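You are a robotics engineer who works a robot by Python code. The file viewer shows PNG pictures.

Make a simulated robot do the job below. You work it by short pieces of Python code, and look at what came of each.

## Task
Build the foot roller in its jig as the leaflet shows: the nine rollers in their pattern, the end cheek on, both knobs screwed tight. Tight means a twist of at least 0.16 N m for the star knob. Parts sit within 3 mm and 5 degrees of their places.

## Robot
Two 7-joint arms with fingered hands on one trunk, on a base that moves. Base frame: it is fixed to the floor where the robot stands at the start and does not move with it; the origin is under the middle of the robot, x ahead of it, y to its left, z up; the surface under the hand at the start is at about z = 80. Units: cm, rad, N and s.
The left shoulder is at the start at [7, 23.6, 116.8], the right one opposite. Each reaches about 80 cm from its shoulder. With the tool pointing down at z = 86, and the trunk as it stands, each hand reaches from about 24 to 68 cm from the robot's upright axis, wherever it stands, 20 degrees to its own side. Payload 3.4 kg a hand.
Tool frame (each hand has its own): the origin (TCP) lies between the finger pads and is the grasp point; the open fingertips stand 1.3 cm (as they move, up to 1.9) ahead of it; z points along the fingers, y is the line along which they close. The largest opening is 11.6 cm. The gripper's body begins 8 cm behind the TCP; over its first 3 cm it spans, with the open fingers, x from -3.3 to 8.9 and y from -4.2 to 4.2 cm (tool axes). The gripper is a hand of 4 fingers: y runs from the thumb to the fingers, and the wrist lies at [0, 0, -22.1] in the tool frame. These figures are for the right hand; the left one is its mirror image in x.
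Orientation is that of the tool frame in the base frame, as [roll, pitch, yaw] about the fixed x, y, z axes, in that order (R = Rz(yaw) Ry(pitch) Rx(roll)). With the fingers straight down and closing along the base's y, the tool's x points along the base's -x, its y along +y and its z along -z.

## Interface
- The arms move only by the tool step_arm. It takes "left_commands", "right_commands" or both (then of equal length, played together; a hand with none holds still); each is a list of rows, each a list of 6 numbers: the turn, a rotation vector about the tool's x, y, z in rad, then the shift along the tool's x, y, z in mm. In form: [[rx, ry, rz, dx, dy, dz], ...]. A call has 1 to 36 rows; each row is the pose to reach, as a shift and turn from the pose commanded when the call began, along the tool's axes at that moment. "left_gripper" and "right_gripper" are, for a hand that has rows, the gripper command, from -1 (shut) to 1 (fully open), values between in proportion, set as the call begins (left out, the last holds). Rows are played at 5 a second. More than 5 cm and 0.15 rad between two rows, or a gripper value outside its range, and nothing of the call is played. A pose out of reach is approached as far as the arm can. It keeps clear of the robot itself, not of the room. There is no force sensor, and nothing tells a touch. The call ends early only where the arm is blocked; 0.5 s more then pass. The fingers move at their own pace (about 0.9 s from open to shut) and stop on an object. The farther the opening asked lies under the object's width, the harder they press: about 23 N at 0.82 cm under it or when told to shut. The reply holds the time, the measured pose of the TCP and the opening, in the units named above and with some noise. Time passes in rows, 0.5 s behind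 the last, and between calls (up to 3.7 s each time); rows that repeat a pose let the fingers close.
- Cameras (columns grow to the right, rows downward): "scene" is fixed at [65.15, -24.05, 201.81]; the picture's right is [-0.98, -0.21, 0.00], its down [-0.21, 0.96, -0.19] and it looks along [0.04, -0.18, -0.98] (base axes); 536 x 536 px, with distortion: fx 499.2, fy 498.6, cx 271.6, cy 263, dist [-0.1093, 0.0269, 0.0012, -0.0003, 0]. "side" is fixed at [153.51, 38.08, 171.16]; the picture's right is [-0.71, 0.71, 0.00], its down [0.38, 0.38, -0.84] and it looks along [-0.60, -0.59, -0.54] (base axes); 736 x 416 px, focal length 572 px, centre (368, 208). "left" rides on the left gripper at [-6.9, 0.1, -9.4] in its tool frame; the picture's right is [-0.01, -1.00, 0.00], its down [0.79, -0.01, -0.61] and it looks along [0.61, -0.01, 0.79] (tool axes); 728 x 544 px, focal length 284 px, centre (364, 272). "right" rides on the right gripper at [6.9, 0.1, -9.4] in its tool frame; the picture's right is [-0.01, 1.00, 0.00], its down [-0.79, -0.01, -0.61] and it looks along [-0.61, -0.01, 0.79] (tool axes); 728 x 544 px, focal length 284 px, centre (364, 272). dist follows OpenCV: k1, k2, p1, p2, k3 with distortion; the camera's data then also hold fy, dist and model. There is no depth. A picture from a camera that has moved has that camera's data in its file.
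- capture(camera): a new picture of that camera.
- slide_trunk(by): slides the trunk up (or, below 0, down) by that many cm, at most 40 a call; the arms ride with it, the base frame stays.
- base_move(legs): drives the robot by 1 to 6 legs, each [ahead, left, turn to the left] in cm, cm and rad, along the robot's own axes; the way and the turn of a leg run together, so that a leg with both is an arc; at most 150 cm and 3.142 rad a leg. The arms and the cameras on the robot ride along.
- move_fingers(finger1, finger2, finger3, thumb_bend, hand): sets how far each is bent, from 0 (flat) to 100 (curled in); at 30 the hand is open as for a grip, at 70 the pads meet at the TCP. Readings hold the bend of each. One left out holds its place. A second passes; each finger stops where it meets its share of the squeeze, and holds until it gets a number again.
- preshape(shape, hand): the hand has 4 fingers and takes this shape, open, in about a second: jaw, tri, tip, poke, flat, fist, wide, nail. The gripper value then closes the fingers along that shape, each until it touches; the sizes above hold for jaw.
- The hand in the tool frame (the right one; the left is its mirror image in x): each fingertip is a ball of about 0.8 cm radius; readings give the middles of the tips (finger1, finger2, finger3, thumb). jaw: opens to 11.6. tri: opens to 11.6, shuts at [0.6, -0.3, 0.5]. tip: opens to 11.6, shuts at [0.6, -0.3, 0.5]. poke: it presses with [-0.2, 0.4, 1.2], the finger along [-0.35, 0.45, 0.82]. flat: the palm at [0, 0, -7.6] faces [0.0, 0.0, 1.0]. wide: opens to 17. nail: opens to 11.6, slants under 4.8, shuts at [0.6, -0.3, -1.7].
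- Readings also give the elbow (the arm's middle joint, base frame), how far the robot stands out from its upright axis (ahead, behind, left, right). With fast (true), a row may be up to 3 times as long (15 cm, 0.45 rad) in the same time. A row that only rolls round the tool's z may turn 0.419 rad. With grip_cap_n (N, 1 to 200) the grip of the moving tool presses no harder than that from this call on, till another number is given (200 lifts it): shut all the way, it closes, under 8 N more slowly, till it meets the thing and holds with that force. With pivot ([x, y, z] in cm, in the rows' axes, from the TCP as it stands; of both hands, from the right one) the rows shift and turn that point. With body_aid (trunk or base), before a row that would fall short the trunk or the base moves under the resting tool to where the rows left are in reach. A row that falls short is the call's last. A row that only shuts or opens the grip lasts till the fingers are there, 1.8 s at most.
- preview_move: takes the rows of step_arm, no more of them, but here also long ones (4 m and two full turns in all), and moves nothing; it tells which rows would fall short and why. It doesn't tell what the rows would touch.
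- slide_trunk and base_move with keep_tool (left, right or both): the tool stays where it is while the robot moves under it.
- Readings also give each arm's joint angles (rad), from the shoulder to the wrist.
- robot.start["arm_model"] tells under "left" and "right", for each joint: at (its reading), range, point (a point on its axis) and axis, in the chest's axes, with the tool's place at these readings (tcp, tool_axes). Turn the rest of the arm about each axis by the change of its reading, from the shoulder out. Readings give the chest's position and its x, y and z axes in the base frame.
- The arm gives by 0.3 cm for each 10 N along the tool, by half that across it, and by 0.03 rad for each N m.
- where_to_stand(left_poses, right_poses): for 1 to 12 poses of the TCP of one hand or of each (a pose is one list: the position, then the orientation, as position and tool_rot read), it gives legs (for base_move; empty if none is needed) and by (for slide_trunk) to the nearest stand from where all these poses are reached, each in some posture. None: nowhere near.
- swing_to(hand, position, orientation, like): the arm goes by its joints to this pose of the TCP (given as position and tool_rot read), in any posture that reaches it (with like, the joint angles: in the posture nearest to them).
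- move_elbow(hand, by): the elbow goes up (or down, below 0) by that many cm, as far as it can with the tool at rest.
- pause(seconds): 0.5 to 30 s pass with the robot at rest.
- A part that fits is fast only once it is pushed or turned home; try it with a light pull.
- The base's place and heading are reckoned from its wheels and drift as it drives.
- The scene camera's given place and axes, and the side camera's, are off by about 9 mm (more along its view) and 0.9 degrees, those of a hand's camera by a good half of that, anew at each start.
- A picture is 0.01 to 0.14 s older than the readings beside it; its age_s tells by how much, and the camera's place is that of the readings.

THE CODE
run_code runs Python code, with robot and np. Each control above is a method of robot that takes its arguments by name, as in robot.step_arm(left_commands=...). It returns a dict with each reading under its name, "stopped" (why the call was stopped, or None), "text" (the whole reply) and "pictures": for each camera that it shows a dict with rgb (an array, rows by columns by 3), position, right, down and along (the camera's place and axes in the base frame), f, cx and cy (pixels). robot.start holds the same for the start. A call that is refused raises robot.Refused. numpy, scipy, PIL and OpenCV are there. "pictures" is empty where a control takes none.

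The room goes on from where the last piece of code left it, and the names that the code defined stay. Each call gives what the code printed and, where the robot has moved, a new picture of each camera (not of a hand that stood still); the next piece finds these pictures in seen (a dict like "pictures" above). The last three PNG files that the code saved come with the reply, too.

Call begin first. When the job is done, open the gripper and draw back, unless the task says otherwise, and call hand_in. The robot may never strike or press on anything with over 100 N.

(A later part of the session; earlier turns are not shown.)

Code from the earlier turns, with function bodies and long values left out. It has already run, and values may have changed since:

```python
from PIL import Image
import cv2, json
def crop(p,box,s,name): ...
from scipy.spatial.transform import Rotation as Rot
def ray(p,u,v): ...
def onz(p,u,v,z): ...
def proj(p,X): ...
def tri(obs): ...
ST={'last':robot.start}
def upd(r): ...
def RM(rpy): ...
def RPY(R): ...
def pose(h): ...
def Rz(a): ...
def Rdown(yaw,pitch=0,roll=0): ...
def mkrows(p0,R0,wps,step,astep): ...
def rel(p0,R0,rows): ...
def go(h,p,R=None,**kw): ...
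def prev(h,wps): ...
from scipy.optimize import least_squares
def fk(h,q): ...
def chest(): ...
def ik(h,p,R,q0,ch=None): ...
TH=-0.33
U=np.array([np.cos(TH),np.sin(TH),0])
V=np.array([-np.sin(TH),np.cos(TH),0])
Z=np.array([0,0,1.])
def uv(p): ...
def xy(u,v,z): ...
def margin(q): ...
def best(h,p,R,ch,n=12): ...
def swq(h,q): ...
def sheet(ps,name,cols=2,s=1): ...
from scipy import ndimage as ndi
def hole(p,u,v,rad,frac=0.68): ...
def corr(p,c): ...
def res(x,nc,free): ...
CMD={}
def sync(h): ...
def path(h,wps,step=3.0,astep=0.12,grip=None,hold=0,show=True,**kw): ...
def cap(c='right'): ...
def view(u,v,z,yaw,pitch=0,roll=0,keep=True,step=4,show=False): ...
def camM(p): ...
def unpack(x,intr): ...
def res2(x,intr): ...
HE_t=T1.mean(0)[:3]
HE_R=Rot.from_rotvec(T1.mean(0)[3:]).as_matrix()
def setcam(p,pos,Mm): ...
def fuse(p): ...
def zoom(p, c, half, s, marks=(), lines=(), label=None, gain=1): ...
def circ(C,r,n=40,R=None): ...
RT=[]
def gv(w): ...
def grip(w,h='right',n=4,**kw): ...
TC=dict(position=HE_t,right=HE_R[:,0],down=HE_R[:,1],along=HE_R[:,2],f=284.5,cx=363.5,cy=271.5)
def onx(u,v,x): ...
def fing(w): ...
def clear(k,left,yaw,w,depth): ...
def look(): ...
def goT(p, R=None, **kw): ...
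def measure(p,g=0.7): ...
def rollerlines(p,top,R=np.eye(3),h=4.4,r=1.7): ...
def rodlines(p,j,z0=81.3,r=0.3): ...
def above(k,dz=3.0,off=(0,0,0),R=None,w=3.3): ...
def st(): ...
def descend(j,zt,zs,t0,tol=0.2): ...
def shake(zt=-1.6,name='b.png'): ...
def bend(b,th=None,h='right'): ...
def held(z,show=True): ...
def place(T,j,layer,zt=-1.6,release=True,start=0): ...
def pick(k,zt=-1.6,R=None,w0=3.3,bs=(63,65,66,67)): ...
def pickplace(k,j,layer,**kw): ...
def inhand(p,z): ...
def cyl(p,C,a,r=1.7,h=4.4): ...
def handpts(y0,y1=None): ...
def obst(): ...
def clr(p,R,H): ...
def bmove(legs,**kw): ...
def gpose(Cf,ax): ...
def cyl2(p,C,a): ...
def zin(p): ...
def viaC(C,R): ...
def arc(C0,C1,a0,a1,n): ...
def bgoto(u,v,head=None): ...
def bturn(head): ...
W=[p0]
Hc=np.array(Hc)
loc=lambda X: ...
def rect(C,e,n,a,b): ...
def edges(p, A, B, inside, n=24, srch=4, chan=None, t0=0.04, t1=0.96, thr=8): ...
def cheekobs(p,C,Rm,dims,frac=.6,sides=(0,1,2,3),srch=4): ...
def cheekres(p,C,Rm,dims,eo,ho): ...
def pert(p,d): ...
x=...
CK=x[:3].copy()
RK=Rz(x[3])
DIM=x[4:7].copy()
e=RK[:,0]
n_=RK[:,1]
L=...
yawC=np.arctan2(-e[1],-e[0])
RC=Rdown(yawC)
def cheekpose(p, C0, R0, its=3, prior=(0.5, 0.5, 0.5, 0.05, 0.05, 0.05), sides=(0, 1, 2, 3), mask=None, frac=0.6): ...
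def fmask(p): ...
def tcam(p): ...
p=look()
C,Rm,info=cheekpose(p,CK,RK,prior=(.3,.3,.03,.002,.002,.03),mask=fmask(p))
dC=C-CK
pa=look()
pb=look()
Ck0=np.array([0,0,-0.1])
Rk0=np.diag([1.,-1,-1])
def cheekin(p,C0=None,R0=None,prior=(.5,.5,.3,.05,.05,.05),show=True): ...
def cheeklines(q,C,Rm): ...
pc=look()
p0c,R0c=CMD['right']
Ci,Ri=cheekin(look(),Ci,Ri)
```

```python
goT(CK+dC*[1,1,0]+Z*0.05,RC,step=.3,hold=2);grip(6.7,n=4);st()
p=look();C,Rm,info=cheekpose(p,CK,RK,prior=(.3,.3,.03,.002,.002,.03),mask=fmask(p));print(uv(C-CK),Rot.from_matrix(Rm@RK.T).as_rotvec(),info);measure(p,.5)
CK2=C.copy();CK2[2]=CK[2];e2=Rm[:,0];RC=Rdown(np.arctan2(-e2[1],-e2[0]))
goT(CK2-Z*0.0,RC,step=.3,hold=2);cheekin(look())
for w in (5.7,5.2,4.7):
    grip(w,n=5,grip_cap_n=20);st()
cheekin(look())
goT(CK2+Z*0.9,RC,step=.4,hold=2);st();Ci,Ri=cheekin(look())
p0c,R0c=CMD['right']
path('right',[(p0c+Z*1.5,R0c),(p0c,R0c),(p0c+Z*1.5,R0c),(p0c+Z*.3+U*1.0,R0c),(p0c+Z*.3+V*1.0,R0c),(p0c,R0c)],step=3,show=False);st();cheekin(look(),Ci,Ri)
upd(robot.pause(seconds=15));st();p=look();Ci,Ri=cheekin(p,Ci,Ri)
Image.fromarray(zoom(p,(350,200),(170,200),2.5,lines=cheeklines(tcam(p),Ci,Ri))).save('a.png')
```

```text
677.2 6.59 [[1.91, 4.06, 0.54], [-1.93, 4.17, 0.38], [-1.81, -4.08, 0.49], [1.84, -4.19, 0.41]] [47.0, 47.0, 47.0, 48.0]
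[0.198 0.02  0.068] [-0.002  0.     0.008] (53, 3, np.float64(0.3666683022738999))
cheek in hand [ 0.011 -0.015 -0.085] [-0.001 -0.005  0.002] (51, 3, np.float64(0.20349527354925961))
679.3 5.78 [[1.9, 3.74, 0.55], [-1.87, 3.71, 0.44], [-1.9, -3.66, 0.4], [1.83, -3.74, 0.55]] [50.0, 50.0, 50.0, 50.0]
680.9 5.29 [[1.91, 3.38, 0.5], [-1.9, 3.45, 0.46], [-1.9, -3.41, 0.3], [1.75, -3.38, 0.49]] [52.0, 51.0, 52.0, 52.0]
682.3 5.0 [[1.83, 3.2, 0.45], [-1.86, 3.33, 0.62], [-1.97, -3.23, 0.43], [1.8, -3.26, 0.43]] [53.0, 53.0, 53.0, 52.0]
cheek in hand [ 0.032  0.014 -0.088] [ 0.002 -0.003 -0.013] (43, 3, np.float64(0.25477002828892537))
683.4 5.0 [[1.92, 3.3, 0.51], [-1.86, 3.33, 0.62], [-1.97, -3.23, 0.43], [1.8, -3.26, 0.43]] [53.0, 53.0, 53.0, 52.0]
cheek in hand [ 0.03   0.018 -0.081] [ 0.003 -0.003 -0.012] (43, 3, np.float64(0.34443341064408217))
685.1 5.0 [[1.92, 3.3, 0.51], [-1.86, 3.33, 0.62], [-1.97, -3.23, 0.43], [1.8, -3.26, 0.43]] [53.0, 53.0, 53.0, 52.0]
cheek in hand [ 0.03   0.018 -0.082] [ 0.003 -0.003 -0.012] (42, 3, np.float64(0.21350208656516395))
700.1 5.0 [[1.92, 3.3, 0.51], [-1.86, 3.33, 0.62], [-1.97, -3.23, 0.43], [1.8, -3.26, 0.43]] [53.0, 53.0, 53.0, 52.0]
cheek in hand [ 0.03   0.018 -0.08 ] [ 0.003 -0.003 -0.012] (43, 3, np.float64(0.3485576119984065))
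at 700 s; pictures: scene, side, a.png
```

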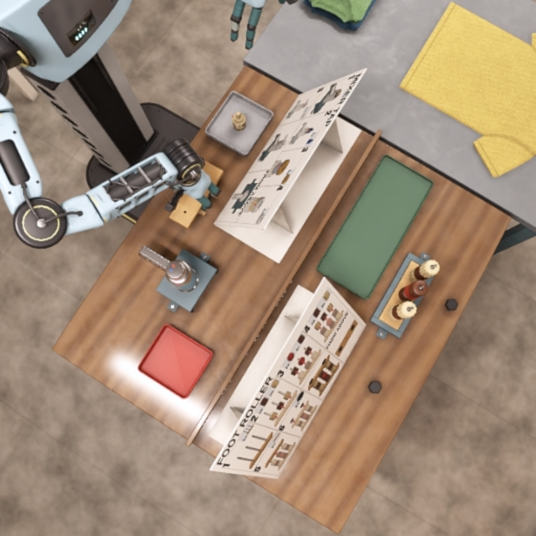

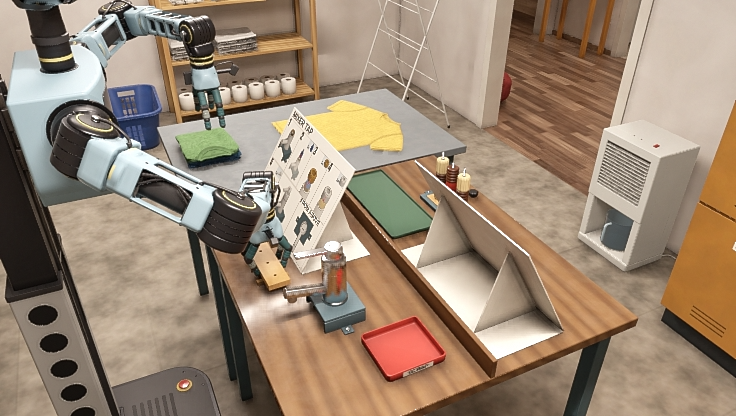

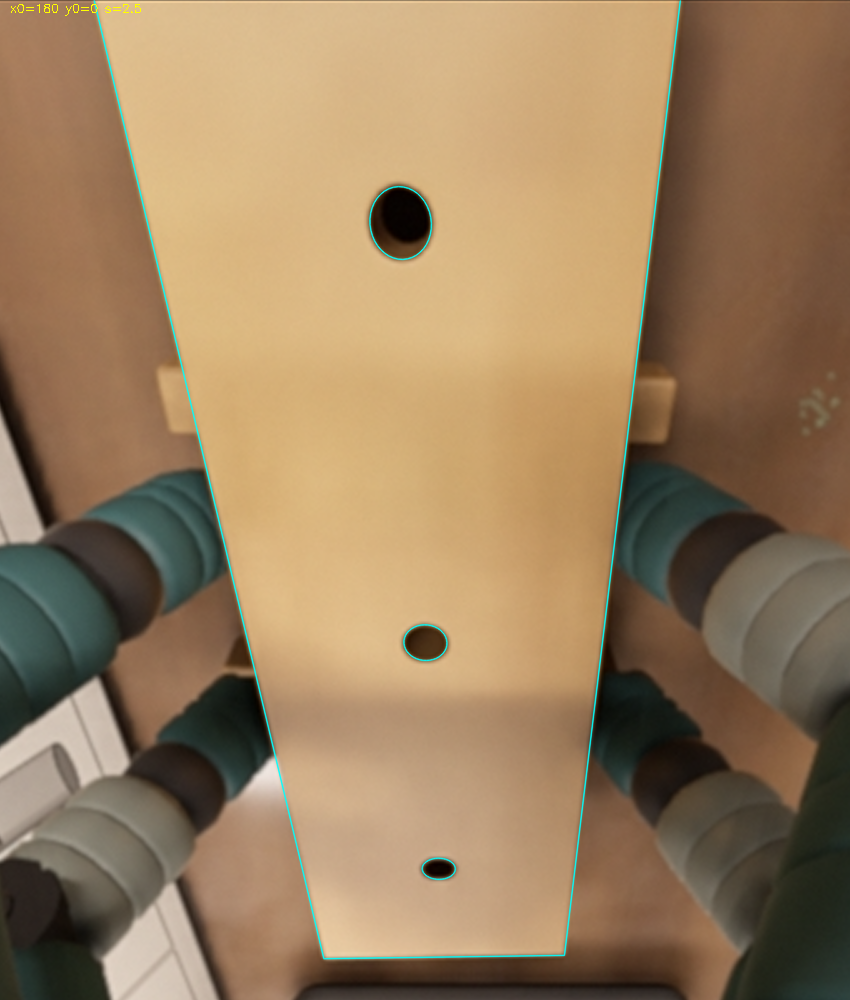

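```python
goT(CK2+Z*10+U*1,RC,step=1.5);goT(np.r_[(CK2+U*3)[:2],109],RC,step=2);cheekin(look(),Ci,Ri)
print(ST['last']['stands out'],ST['last']['right_elbow'][2])
bgoto(161,-38);cheekin(look(),Ci,Ri)
bgoto(160,60);cheekin(look(),Ci,Ri)
bturn(TH-np.pi/2);bturn(TH);cheekin(look(),Ci,Ri)
```

```text
cheek in hand [ 0.038  0.012 -0.094] [-0.004 -0.003 -0.013] (15, 3, np.float64(0.17564606337650826))
[45.5, 26.3, 53.9, 48.2] 125.32
[139.8, -87.74, 2.848] None
[160.688 -37.705   0.   ] 3.178
cheek in hand [ 0.042  0.012 -0.092] [-0.006 -0.003 -0.013] (27, 3, np.float64(0.21237825839600613))
[171.05, 2.72, 2.843] None
[160.939  58.001   0.   ] 3.173
cheek in hand [ 0.017  0.012 -0.066] [ 0.012 -0.004 -0.011] (37, 3, np.float64(0.23034217691961836))
[171.19, 2.62, -1.923] None
[171.47, 2.62, -0.346] None
cheek in hand [ 0.055 -0.021 -0.078] [ 0.007 -0.001 -0.013] (41, 3, np.float64(0.3748956287648054))
at 720 s; pictures: scene, right, left, side
```

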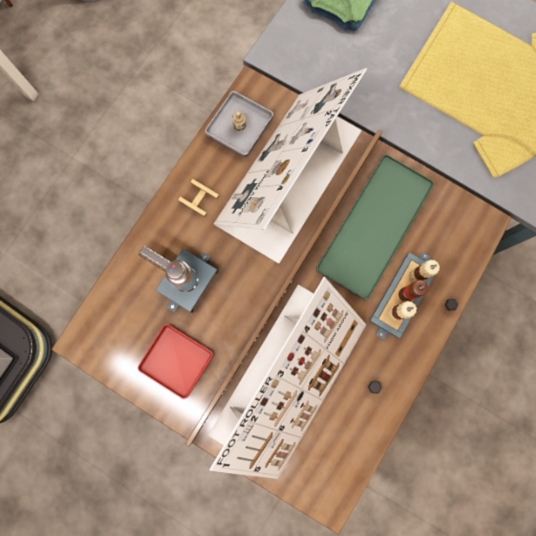

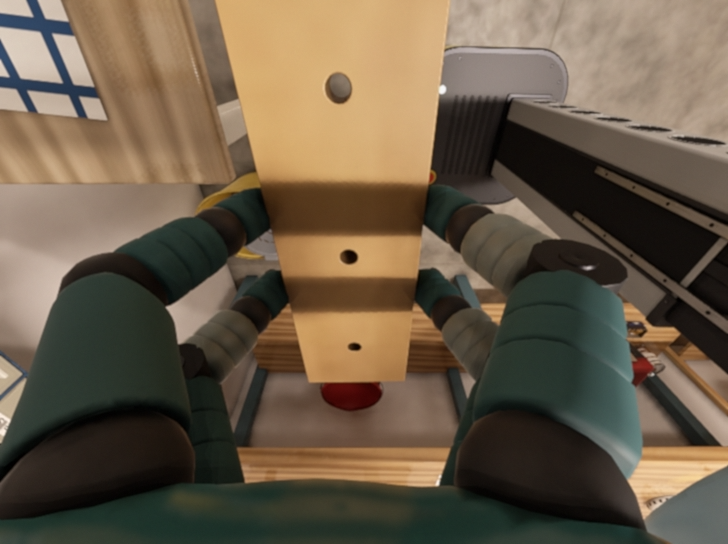

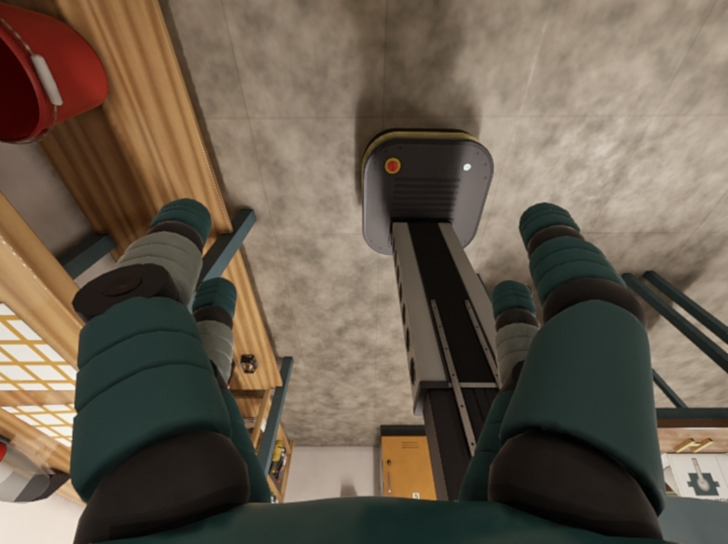

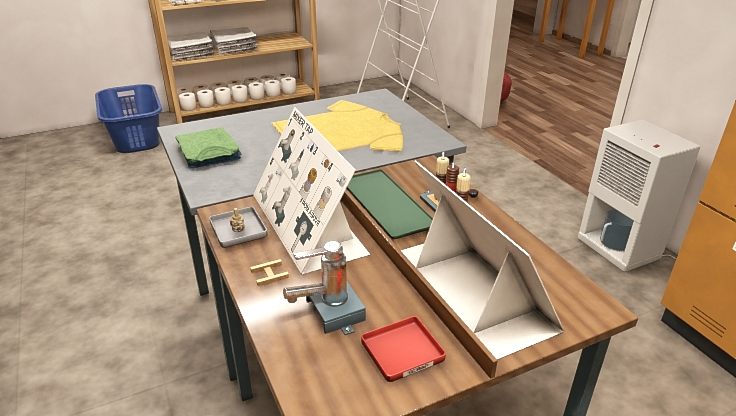

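```python
pl=cap('left')
for n,(u,v) in dict(bench2=(253,210),bench1=(291,357),locker=(380,426),tleg=(627,276)).items(): print(n,uv(onz(pl,u,v,0)))
bgoto(85,68);cheekin(look(),Ci,Ri)
```

```text
bench2 [147.947 130.233   0.   ]
bench1 [ 38.68  130.768   0.   ]
locker [-63.89   66.684   0.   ]
tleg [108.964 -60.173   0.   ]
[102.95, 36.45, -0.344] None
[85.584 67.843  0.   ] -0.013999999999999957
cheek in hand [ 0.059 -0.052 -0.058] [-0.007 -0.005 -0.012] (34, 3, np.float64(0.19385334675259783))
at 725 s; pictures: scene, right, left, side
```

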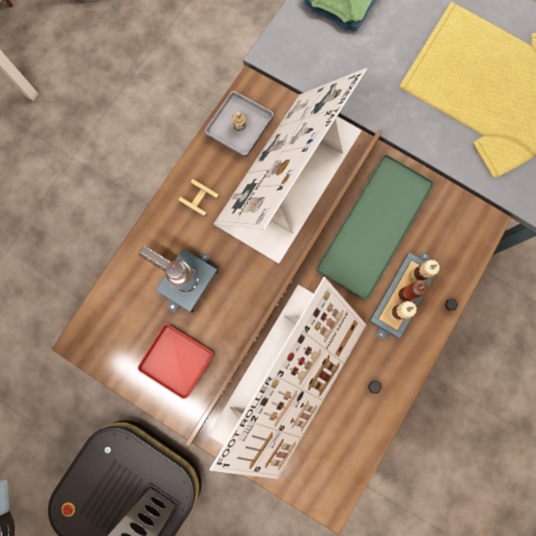

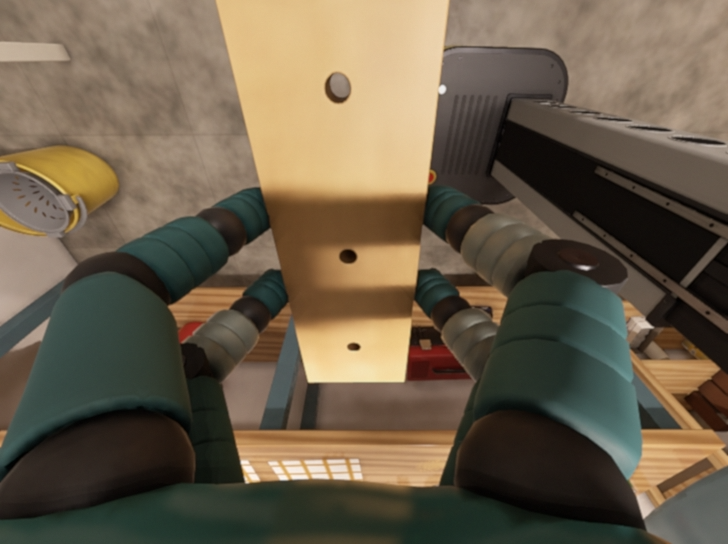

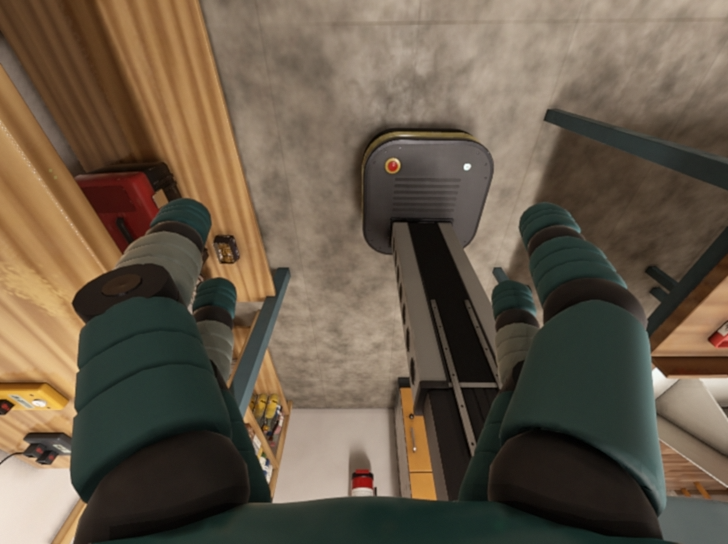

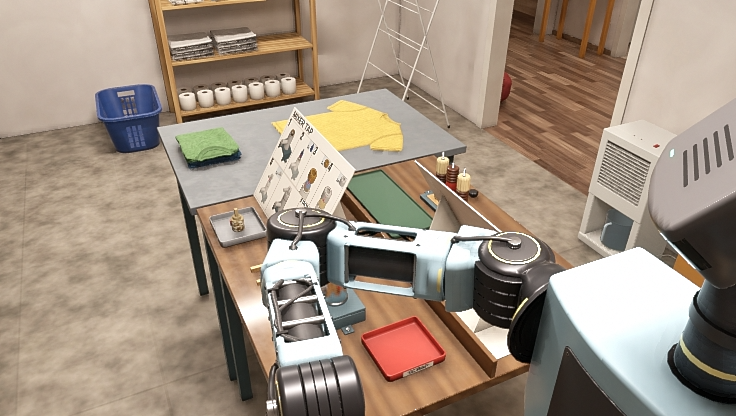

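```python
bgoto(-3,68);cheekin(look(),Ci,Ri)
bturn(TH)
bgoto(-3,-20);cheekin(look(),Ci,Ri)
bgoto(8,-20);Ci,Ri=cheekin(look(),Ci,Ri)
print(uv(pose('right')[0]),uv(pose('left')[0]),ST['last']['right_joint angles'])
```

```text
[20.24, 65.66, -0.342] None
[-2.129 68.676  0.   ] -0.01200000000000001
cheek in hand [ 0.089 -0.068 -0.069] [-0.007 -0.005 -0.011] (35, 3, np.float64(0.14659915881070817))
[20.66, 65.49, -0.325] None
[-10.2, -16.95, -0.328] None
[ -4.157 -19.341   0.   ] 0.0020000000000000018
cheek in hand [ 0.032 -0.023 -0.026] [-0.007 -0.011 -0.009] (38, 3, np.float64(0.2812539585959868))
[1.58, -22.15, -0.333] None
[  8.672 -20.443   0.   ] -0.0030000000000000027
cheek in hand [ 0.05  -0.022  0.019] [-0.005 -0.017 -0.009] (29, 3, np.float64(0.14095118128788425))
[ 44.597 -33.115 108.83 ] [ 44.636   1.273 109.91 ] [1.482, 0.815, -1.319, 2.211, 1.634, -1.758, -1.775]
at 737 s; pictures: scene, right, left, side
```

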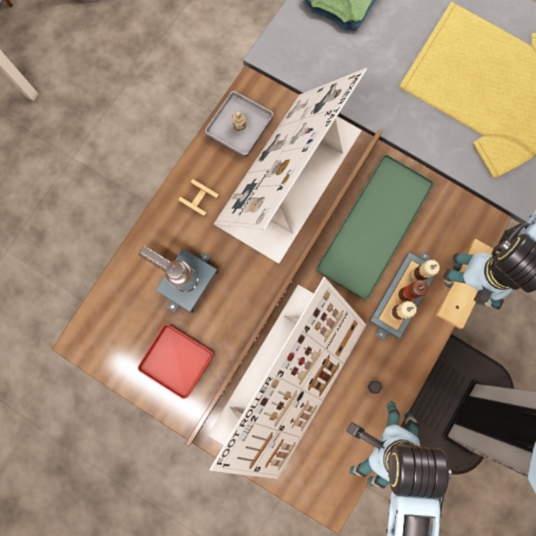

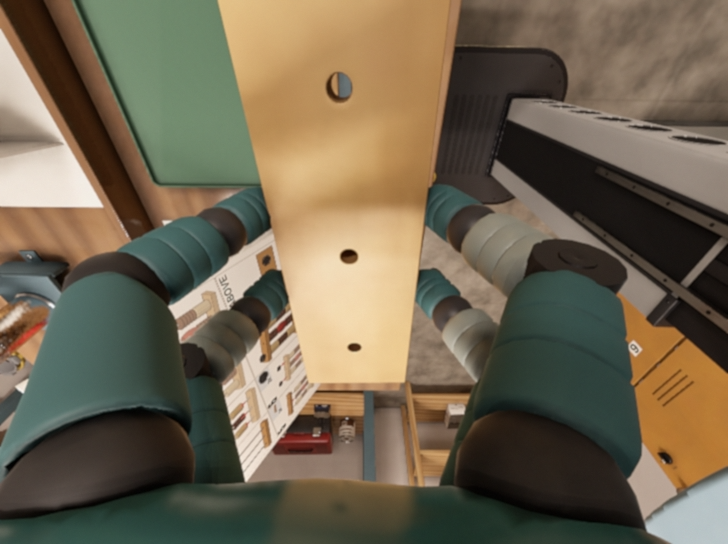

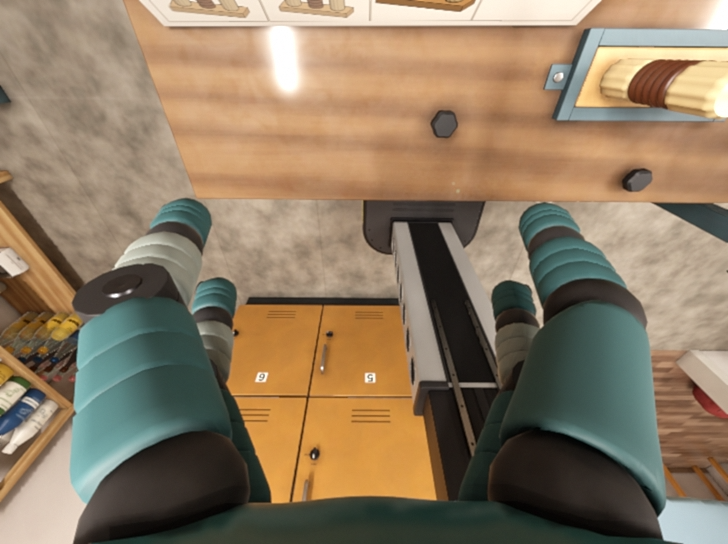

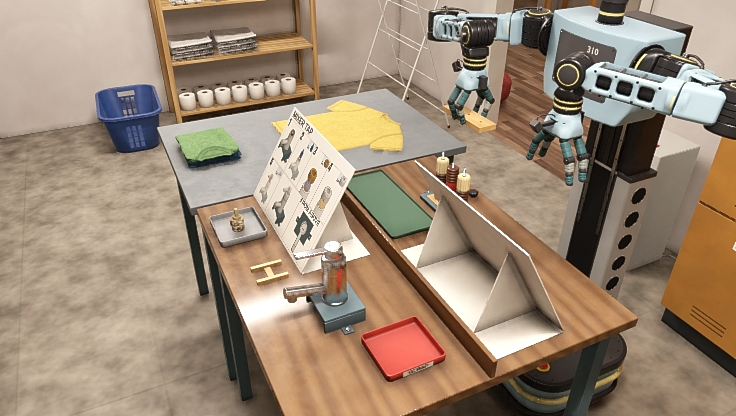

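```python
path('left',[(xy(42,16,109),Rdown(TH,0))],step=3)
W=[]
for a in [(42.5,-31,103),(42.5,-26,103),(42.5,-21,103),(41.5,-23,106),(54.5,-23,106),(53.5,-21,103),(53.5,-26,103),(53.5,-31,103)]:
    goT(xy(*a),step=2,hold=2);W.append(look());measure(W[-1])
Ci,Ri=cheekin(W[-1],Ci,Ri)
sheet([zoom(p,(364,150),(250,150),1,lines=[proj(p,circ(t,.3)) for t in RT]) for p in W],'a.png',3)
```

```text
left at [ 41.845  16.088 108.96 ] err [-0.155  0.088 -0.04 ] rerr [-0.006 -0.003 -0.001] w 11.57
cheek in hand [ 0.005  0.002 -0.057] [-0.006 -0.005 -0.013] (27, 3, np.float64(0.34563942186423446))
at 750 s; pictures: scene, right, left, side, a.png
```

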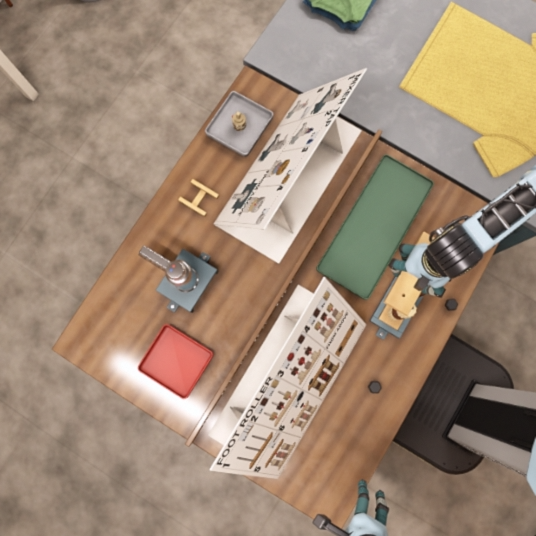

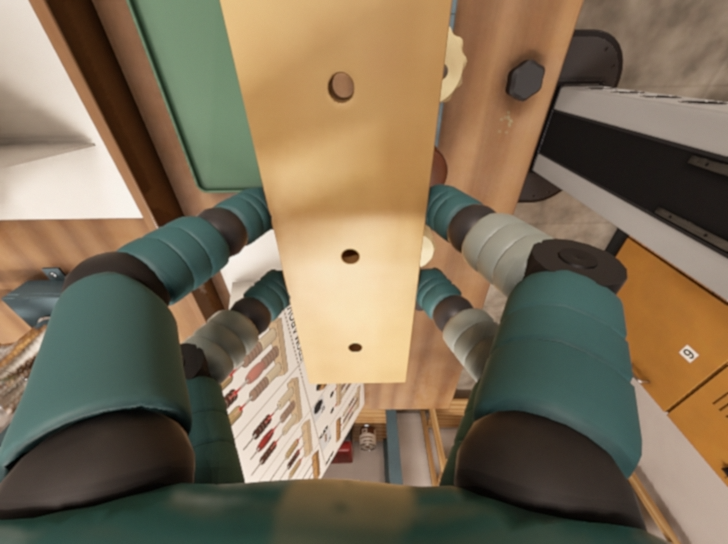

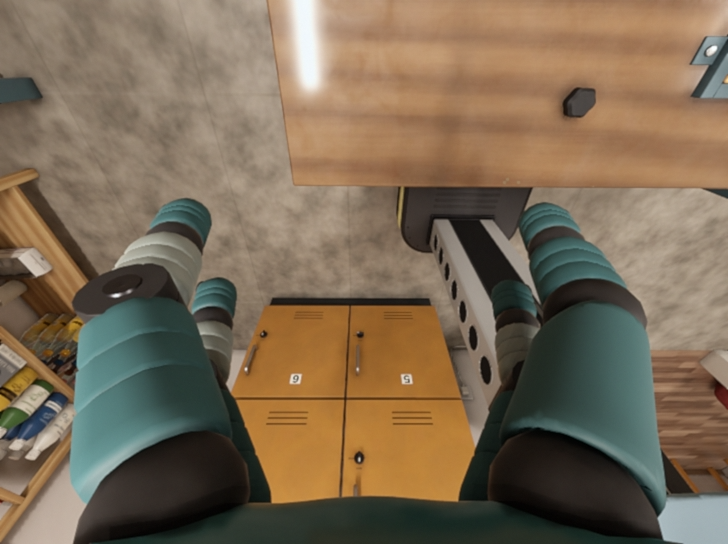

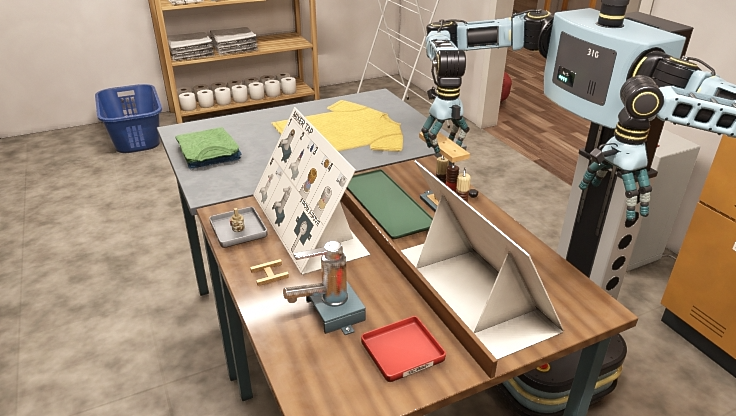

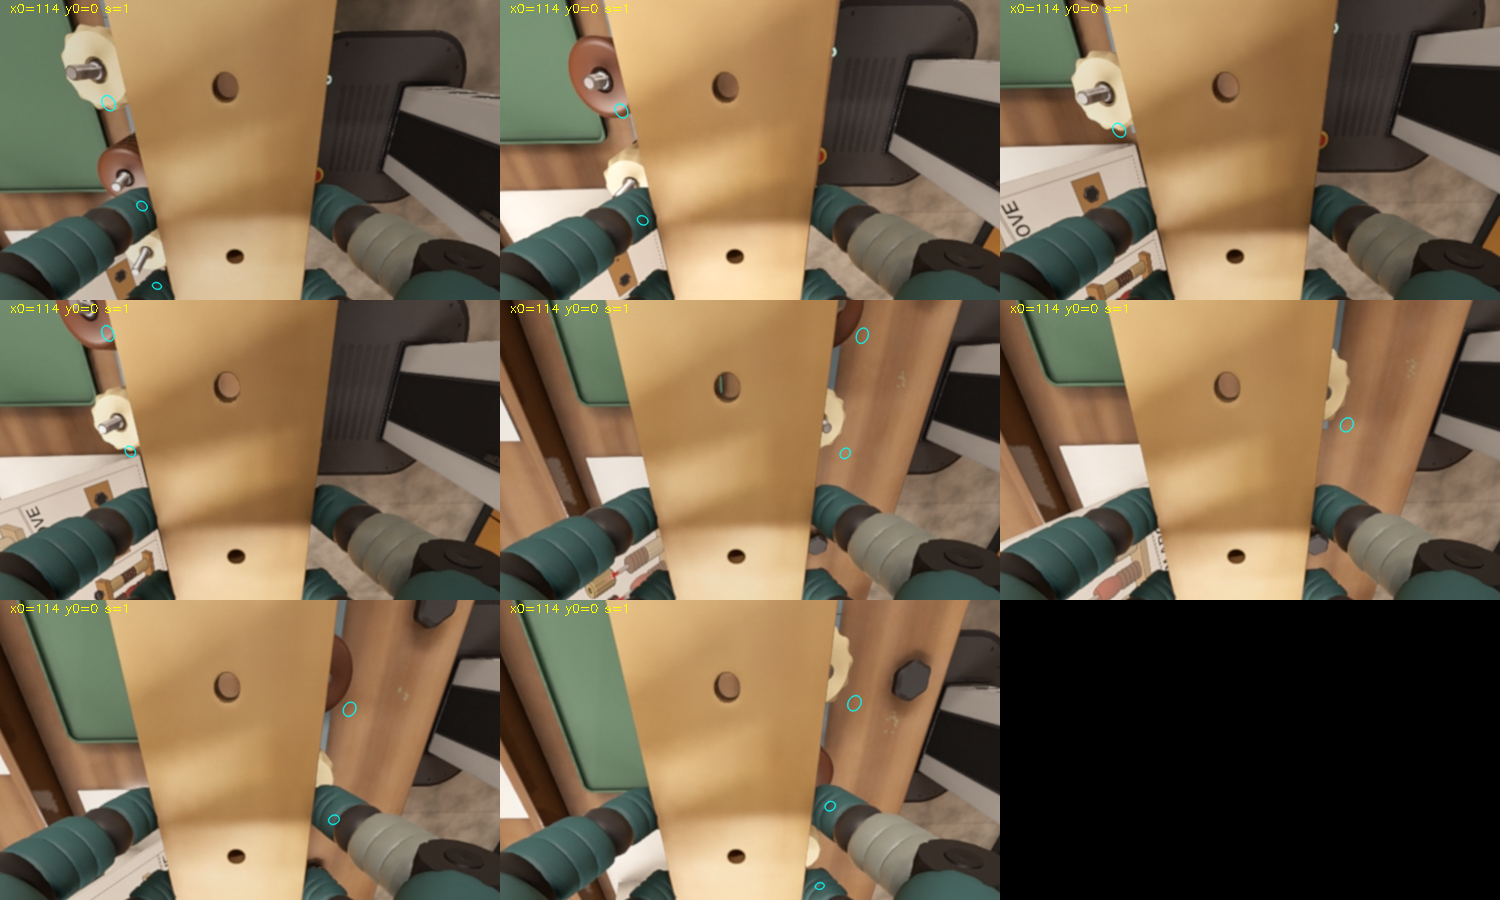

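```python
RT0=[t.copy() for t in RT]
ob=[(0,0,185,74),(0,1,231,185),(0,2,251,268),(1,1,203,82),(2,2,196,99),(3,2,216,128)]
for i,j,u,v in ob: print(j,uv(onz(W[i],u,v,RT0[j][2])-RT0[j]))
d=np.mean([onz(W[i],u,v,RT0[j][2])-RT0[j] for i,j,u,v in ob],0);RT=[t+d for t in RT0]
W=[]
for du,j,dv in [(4.8,0,4.2),(4.8,1,4.4),(4.8,2,4.2),(-4.2,2,4.2),(-4.2,1,4.4),(-4.2,0,4.2)]:
    goT(np.r_[RT[j][:2],100.3]+xy(du,dv,0),step=2,hold=2);W.append(look());W[-1]['j']=j;measure(W[-1])
sheet([zoom(p,proj(p,RT[p['j']])[0],25,8,lines=[proj(p,circ(RT[p['j']],.2))],label=str(i)) for i,p in enumerate(W)],'a.png',3)
```

```text
0 [ 1.285 -1.094  0.   ]
1 [ 1.104 -1.258  0.   ]
2 [ 0.974 -1.497  0.   ]
1 [ 1.162 -1.175  0.   ]
2 [ 1.304 -1.28   0.   ]
2 [ 1.271 -1.27   0.   ]
at 757 s; pictures: scene, right, side, a.png
```

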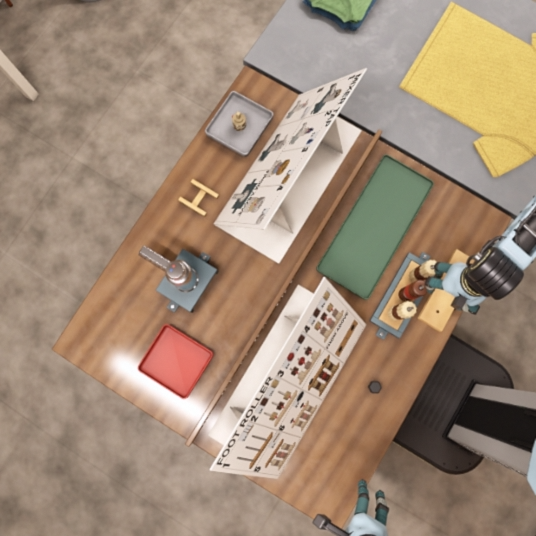

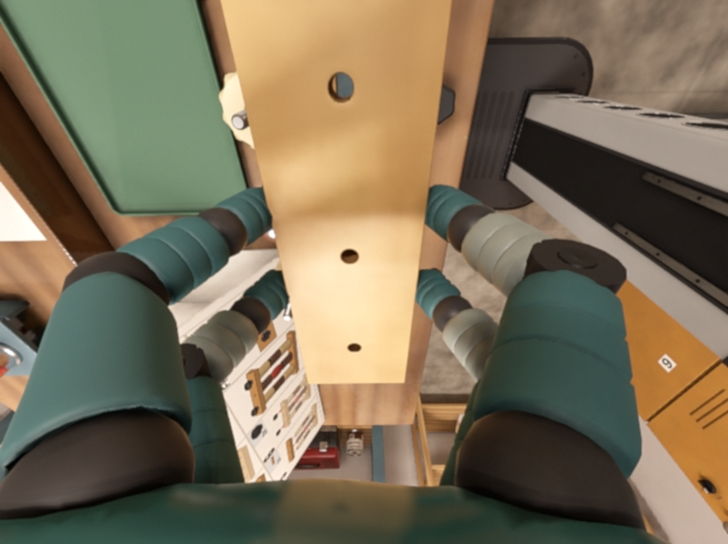

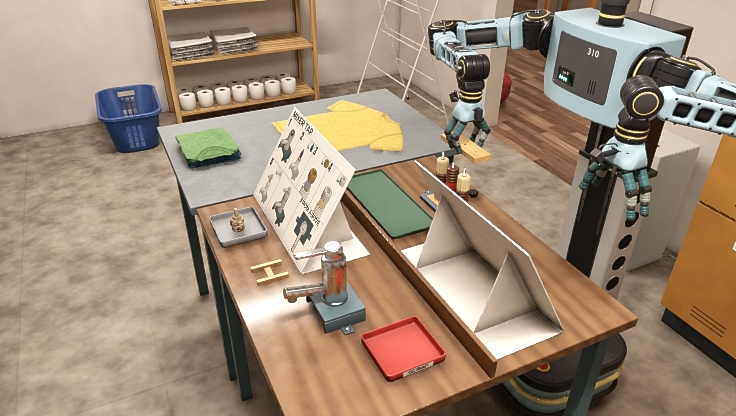

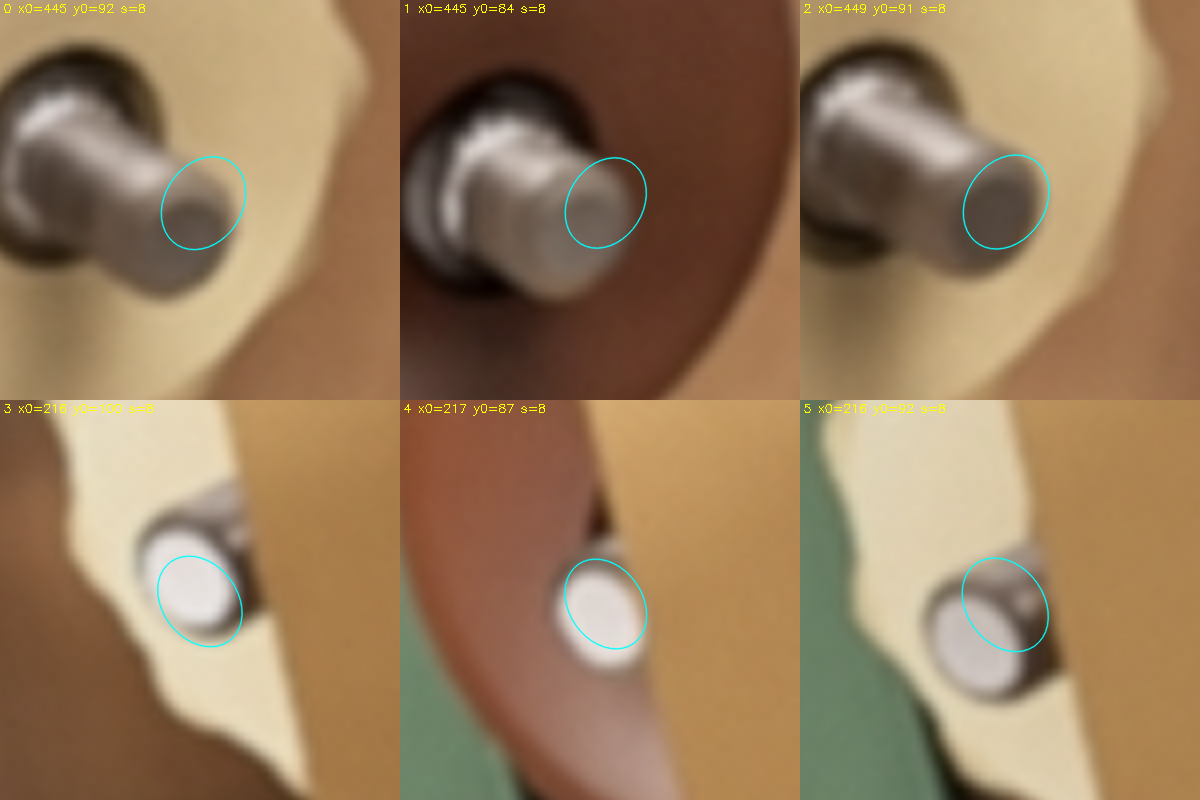

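```python
def unz(p,c,half,s,X,Y): return int(round(c[0]))-half+(X+.5)/s-.5,int(round(c[1]))-half+(Y+.5)/s-.5
pick_=[(186,238),(186,220),(197,213),(188,180),(198,217),(178,242)]
OB=[(p,p['j'],unz(p,proj(p,RT[p['j']])[0],25,8,*q)) for p,q in zip(W,pick_)]
for p,j,q in OB: print(j,uv(onz(p,*q,RT[j][2])))
m=np.mean(RT0,0);ez=(RT0[2]-RT0[0])*[1,1,0];ez/=np.linalg.norm(ez)
RM0=np.array([-ez*5.43+Z*97.1,Z*96.24,ez*5.43+Z*97.1])
def rods(x): return RM0@Rz(x[3]).T+x[:3]
s4=least_squares(lambda x:np.r_[np.concatenate([proj(p,rods(x)[j])[0]-q for p,j,q in OB]),x[2]/.05],np.r_[RT[1][:2],0,0]);print(s4.x,s4.fun)
RT=list(rods(s4.x));print([uv(t) for t in RT])
eR=(RT[0]-RT[2]);eR/=np.linalg.norm(eR);RKT=np.stack([eR,np.cross(Z,eR),Z],1);print(np.arctan2(eR@U,-eR@V))
Cs=[cheekin(p,Ci,Ri) for p in W]
```

```text
0 [ 49.395 -36.542  97.128]
1 [ 49.448 -31.212  96.241]
2 [ 49.411 -25.745  97.081]
2 [ 49.411 -25.886  97.081]
1 [ 49.42  -31.23   96.241]
0 [ 49.518 -36.534  97.128]
[ 36.663 -45.533   0.026   0.006] [-1.032 -2.38   0.288  0.573  0.083 -0.392  0.045  3.66  -0.464  1.06   1.059 -2.663  0.525]
[array([ 49.453, -36.625,  97.126]), array([ 49.44 , -31.195,  96.266]), array([ 49.426, -25.765,  97.126])]
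0.00241758191667769
cheek in hand [ 0.025  0.023 -0.014] [ 0.004 -0.015 -0.01 ] (29, 3, np.float64(0.31805689911959967))
cheek in hand [-0.013  0.018 -0.003] [ 0.008 -0.013 -0.01 ] (31, 3, np.float64(0.36366231327270304))
cheek in hand [ 0.006 -0.004 -0.021] [ 0.002 -0.013 -0.009] (23, 3, np.float64(0.1534837343859525))
cheek in hand [ 0.032 -0.008 -0.021] [ 0.002 -0.016 -0.008] (28, 3, np.float64(0.21347702990462575))
cheek in hand [ 0.034 -0.005 -0.024] [ 0.006 -0.015 -0.007] (35, 3, np.float64(0.22699777901769802))
cheek in hand [ 0.038 -0.007 -0.027] [ 0.003 -0.015 -0.006] (33, 3, np.float64(0.19419322588513255))
at 757 s; pictures: none, as the robot has not moved
```

```python
Ci,Ri=Cs[-1]
CT=RT[1].copy()
def cheekgo(ztop,dxy=np.zeros(3),dyaw=0,**kw):
    Rt=Rz(dyaw)@RKT@Ri.T;pt=np.r_[CT[:2],ztop]+dxy-Rt@Ci
    return goT(pt,Rt,**kw)
def cheekstate(p,show=True):
    global Ci,Ri
    Ci,Ri=cheekin(p,Ci,Ri,show=show);C=p['p']+p['R']@Ci;Rm=p['R']@Ri
    if show:print('   holes-rods',[uv(C+Rm@np.array([(1-j)*DIM[2],0,-1.42])-RT[j]) for j in range(3)],'roll',round(Rm[2,1],4))
    return C,Rm
def holeview(p,s=12):
    q=tcam(p);h0=Ci+Ri[:,0]*DIM[2];c_=proj(q,h0)[0]
    return zoom(p,c_,22,s,lines=[proj(q,circ(h0,.33,R=Ri)),(proj(q,circ(h0-Ri[:,2]*1.42,.33,R=Ri)),(0,255,0))],gain=1.3)
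cheekgo(100.3,step=1.5,hold=1);p=look();measure(p);cheekstate(p)
cheekgo(99.3,step=.5,hold=2);p=look();measure(p,.5);cheekstate(p);p1=p
cheekgo(98.85,step=.3,hold=2);p=look();measure(p,.4);cheekstate(p)
sheet([holeview(p1),holeview(p),zoom(p,proj(tcam(p),Ci+Ri[:,0]*DIM[2])[0],22,12,gain=1.6)],'a.png',3)
```

```text
cheek in hand [ 0.03  -0.009 -0.012] [ 0.001 -0.016 -0.006] (32, 3, np.float64(0.16279007285752156))
   holes-rods [array([ 0.111, -0.019,  1.781]), array([ 0.125, -0.024,  2.623]), array([ 0.138, -0.03 ,  1.745])] roll -0.0028
cheek in hand [ 0.035 -0.008 -0.02 ] [ 0.005 -0.016 -0.006] (32, 3, np.float64(0.11941163092078169))
   holes-rods [array([-0.059, -0.031,  0.731]), array([-0.042, -0.036,  1.6  ]), array([-0.025, -0.042,  0.749])] roll 0.0099
cheek in hand [ 0.034 -0.008 -0.017] [ 0.004 -0.016 -0.006] (33, 3, np.float64(0.14594862459332375))
   holes-rods [array([0.028, 0.061, 0.297]), array([0.002, 0.055, 1.145]), array([-0.025,  0.049,  0.273])] roll -0.0009
at 760 s; pictures: scene, right, side, a.png
```

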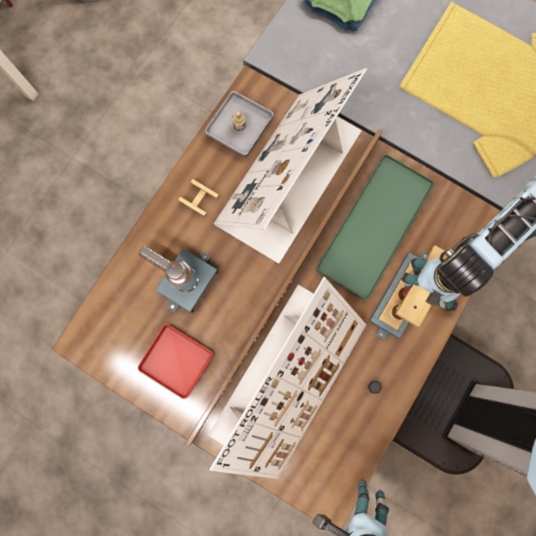

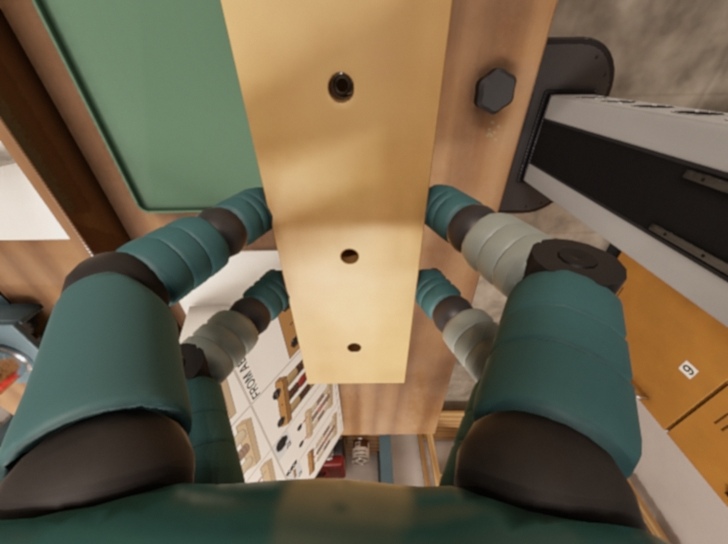

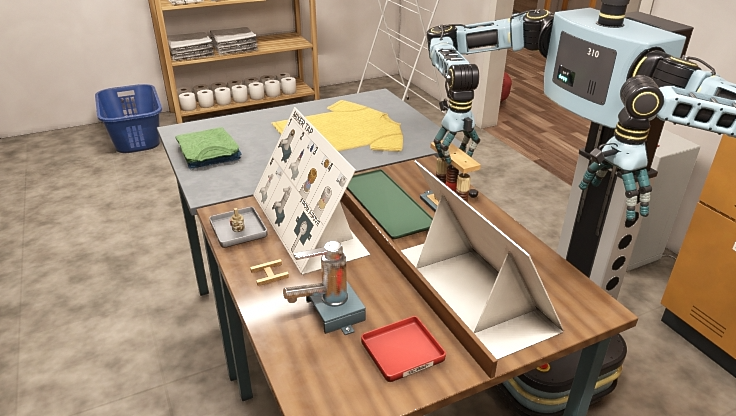

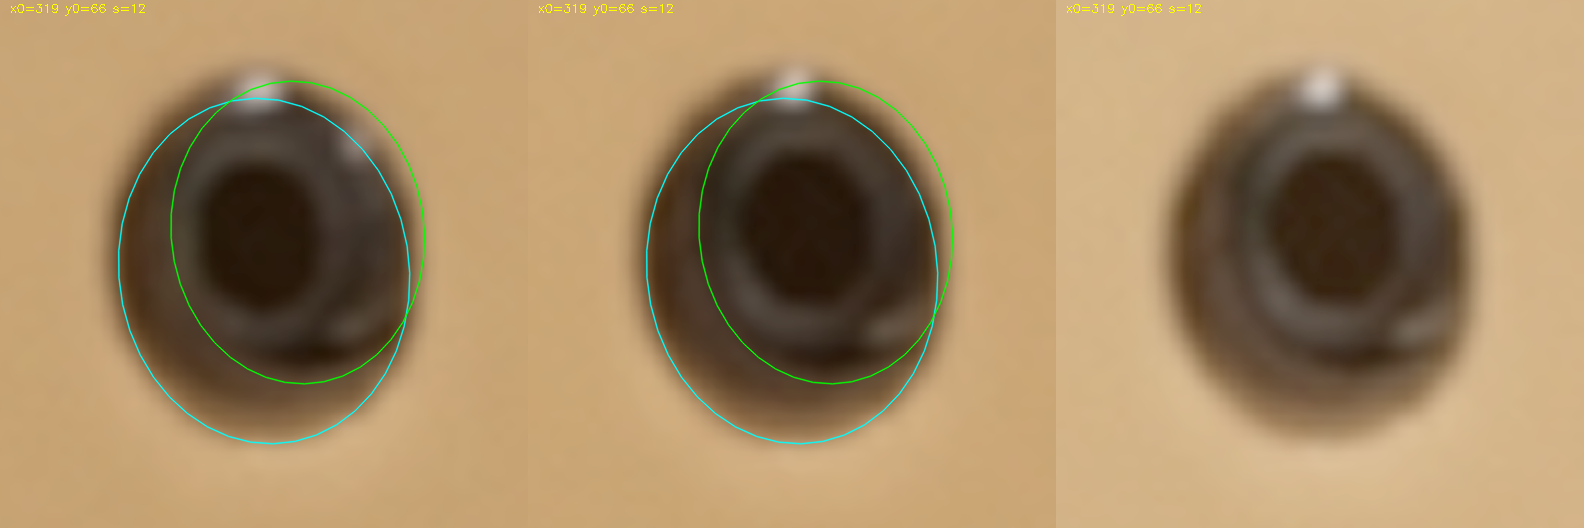

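```python
def tipoff(p,hp,tpx,gap):
    nz=Ri[:,2]
    def hit(q,depth):
        o,d=ray(TC,*q);return o+d*((Ci-nz*depth-o)@nz)/(d@nz)
    a=hit(hp,0);b=hit(tpx,1.42+gap);dd=p['R']@(b-a);return uv(dd)*[1,1,0],Ri.T@(a-Ci)
print(tipoff(p,(340.8,86.9),(341.6,84.5),.29))
print(tipoff(p1,(340.8,86.9),(319+259/12-.46,66+236/12-.46),.73))
for yaw,pit,pos in [(np.pi/2,0.75,(49.4,-9,100)),(np.pi/2,0.9,(49.4,-9,102)),(1.2,0.9,(47,-9,102))]:
    R=Rdown(TH+yaw,pit);print(uv(R[:,2]),uv(xy(*pos)+R@[-6.9,0,-9.4]),uv(R@[.61,0,.79]))
    R=Rdown(TH+yaw,-pit);print(uv(R[:,2]),uv(xy(*pos)+R@[-6.9,0,-9.4]),uv(R@[.61,0,.79]))
```

```text
(array([ 0.078,  0.029, -0.   ]), array([ 5.46, -0.01,  0.  ]))
(array([ 0.177,  0.078, -0.   ]), array([ 5.46, -0.01,  0.  ]))
[-0.    -0.682 -0.732] [ 49.4     2.456 102.175] [-0.    -0.985 -0.162]
[ 0.     0.682 -0.732] [ 49.4   -10.359 111.581] [-0.     0.092 -0.994]
[-0.    -0.783 -0.622] [ 49.4     2.652 102.438] [-0.    -0.998 -0.013]
[ 0.     0.783 -0.622] [ 49.4   -12.074 113.248] [ 0.     0.24  -0.969]
[-0.284 -0.73  -0.622] [ 51.222   1.86  102.438] [-0.362 -0.93  -0.013]
[ 0.284  0.73  -0.622] [ 45.886 -11.865 113.248] [ 0.087  0.223 -0.969]
at 760 s; pictures: none, as the robot has not moved
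```

```python
def nudge(d,rv=None,step=.15,hold=2):
    p0,R0=CMD['right'];R=R0 if rv is None else Rot.from_rotvec(rv).as_matrix()@R0
    return path('right',[(p0+d,R)],step=step,hold=hold,show=False)
def hv(p,lab=''): return zoom(p,(341,87),22,9,gain=1.7,label=lab)
nudge(xy(.075,.03,-.17));p=look();cheekstate(p)
sheet([holeview(p,9),hv(p)],'a.png',2)
```

```text
cheek in hand [ 0.033 -0.008 -0.015] [ 0.005 -0.016 -0.006] (35, 3, np.float64(0.16415117574252872))
   holes-rods [array([ 0.178, -0.024,  0.059]), array([ 0.15 , -0.03 ,  0.908]), array([ 0.123, -0.036,  0.037])] roll 0.0008
at 761 s; pictures: scene, side, a.png
```

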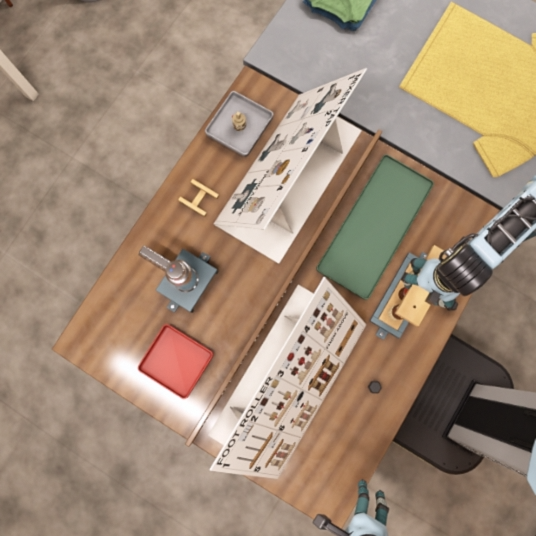

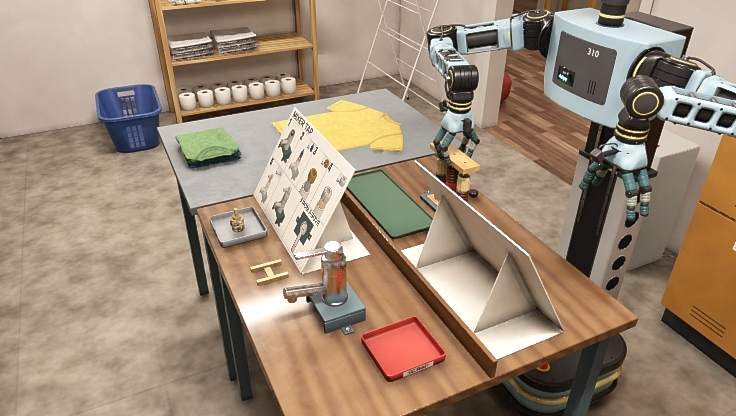

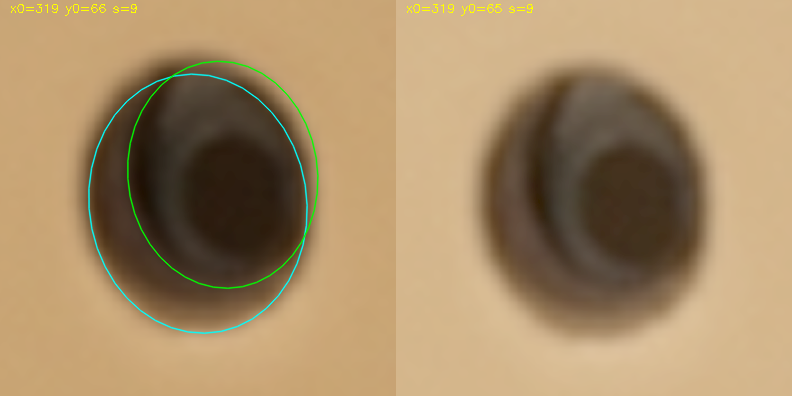

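```python
def findtip(p,gap):
    q=tcam(p);h0=Ci+Ri[:,0]*DIM[2]+Ri[:,0]*0.03;g=p['rgb'][:,:,2].astype(np.float32)*.5+p['rgb'][:,:,1]*.5
    poly=proj(q,circ(h0,.31,R=Ri)).astype(np.float32);best=None;T0=h0-Ri[:,2]*(1.42+gap)
    a=np.linspace(0,2*np.pi,32,endpoint=False);dirs=np.outer(np.cos(a),Ri[:,0])+np.outer(np.sin(a),Ri[:,1])
    for dx in np.arange(-.2,.201,.0125):
        for dy in np.arange(-.2,.201,.0125):
            c_=T0+Ri[:,0]*dx+Ri[:,1]*dy;A=proj(q,c_+dirs*.14);B=proj(q,c_+dirs*.225)
            m=np.array([cv2.pointPolygonTest(poly,(float(x),float(y)),False)>0 for x,y in B])
            if m.sum()<14:continue
            da=ndi.map_coordinates(g,[A[m,1],A[m,0]],order=1);db=ndi.map_coordinates(g,[B[m,1],B[m,0]],order=1)
            sc_=np.clip(db-da,-12,12).sum()/np.sqrt(m.sum())
            if best is None or sc_>best[0]:best=(sc_,dx,dy,c_)
    off=p['R']@(Ri[:,0]*best[1]+Ri[:,1]*best[2]);off[2]=0
    im=zoom(p,(341,87),22,9,gain=1.7,lines=[proj(q,circ(best[3],.18,R=Ri))],marks=[proj(q,T0)])
    return off,im
ims=[]
for i in range(4):
    off,im=findtip(p,0.1);ims.append(im);print(uv(off))
    if np.linalg.norm(off)<0.035:break
    nudge(off*0.8);p=look();cheekstate(p)
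sheet(ims,'a.png',4)
```

```text
[-0.038  0.1    0.   ]
cheek in hand [ 0.031 -0.008 -0.012] [ 0.004 -0.017 -0.006] (35, 3, np.float64(0.1625415685303031))
   holes-rods [array([0.099, 0.159, 0.156]), array([0.07 , 0.153, 1.003]), array([0.042, 0.147, 0.129])] roll 0.0001
[ 0.    -0.012  0.   ]
at 762 s; pictures: scene, side, a.png
```

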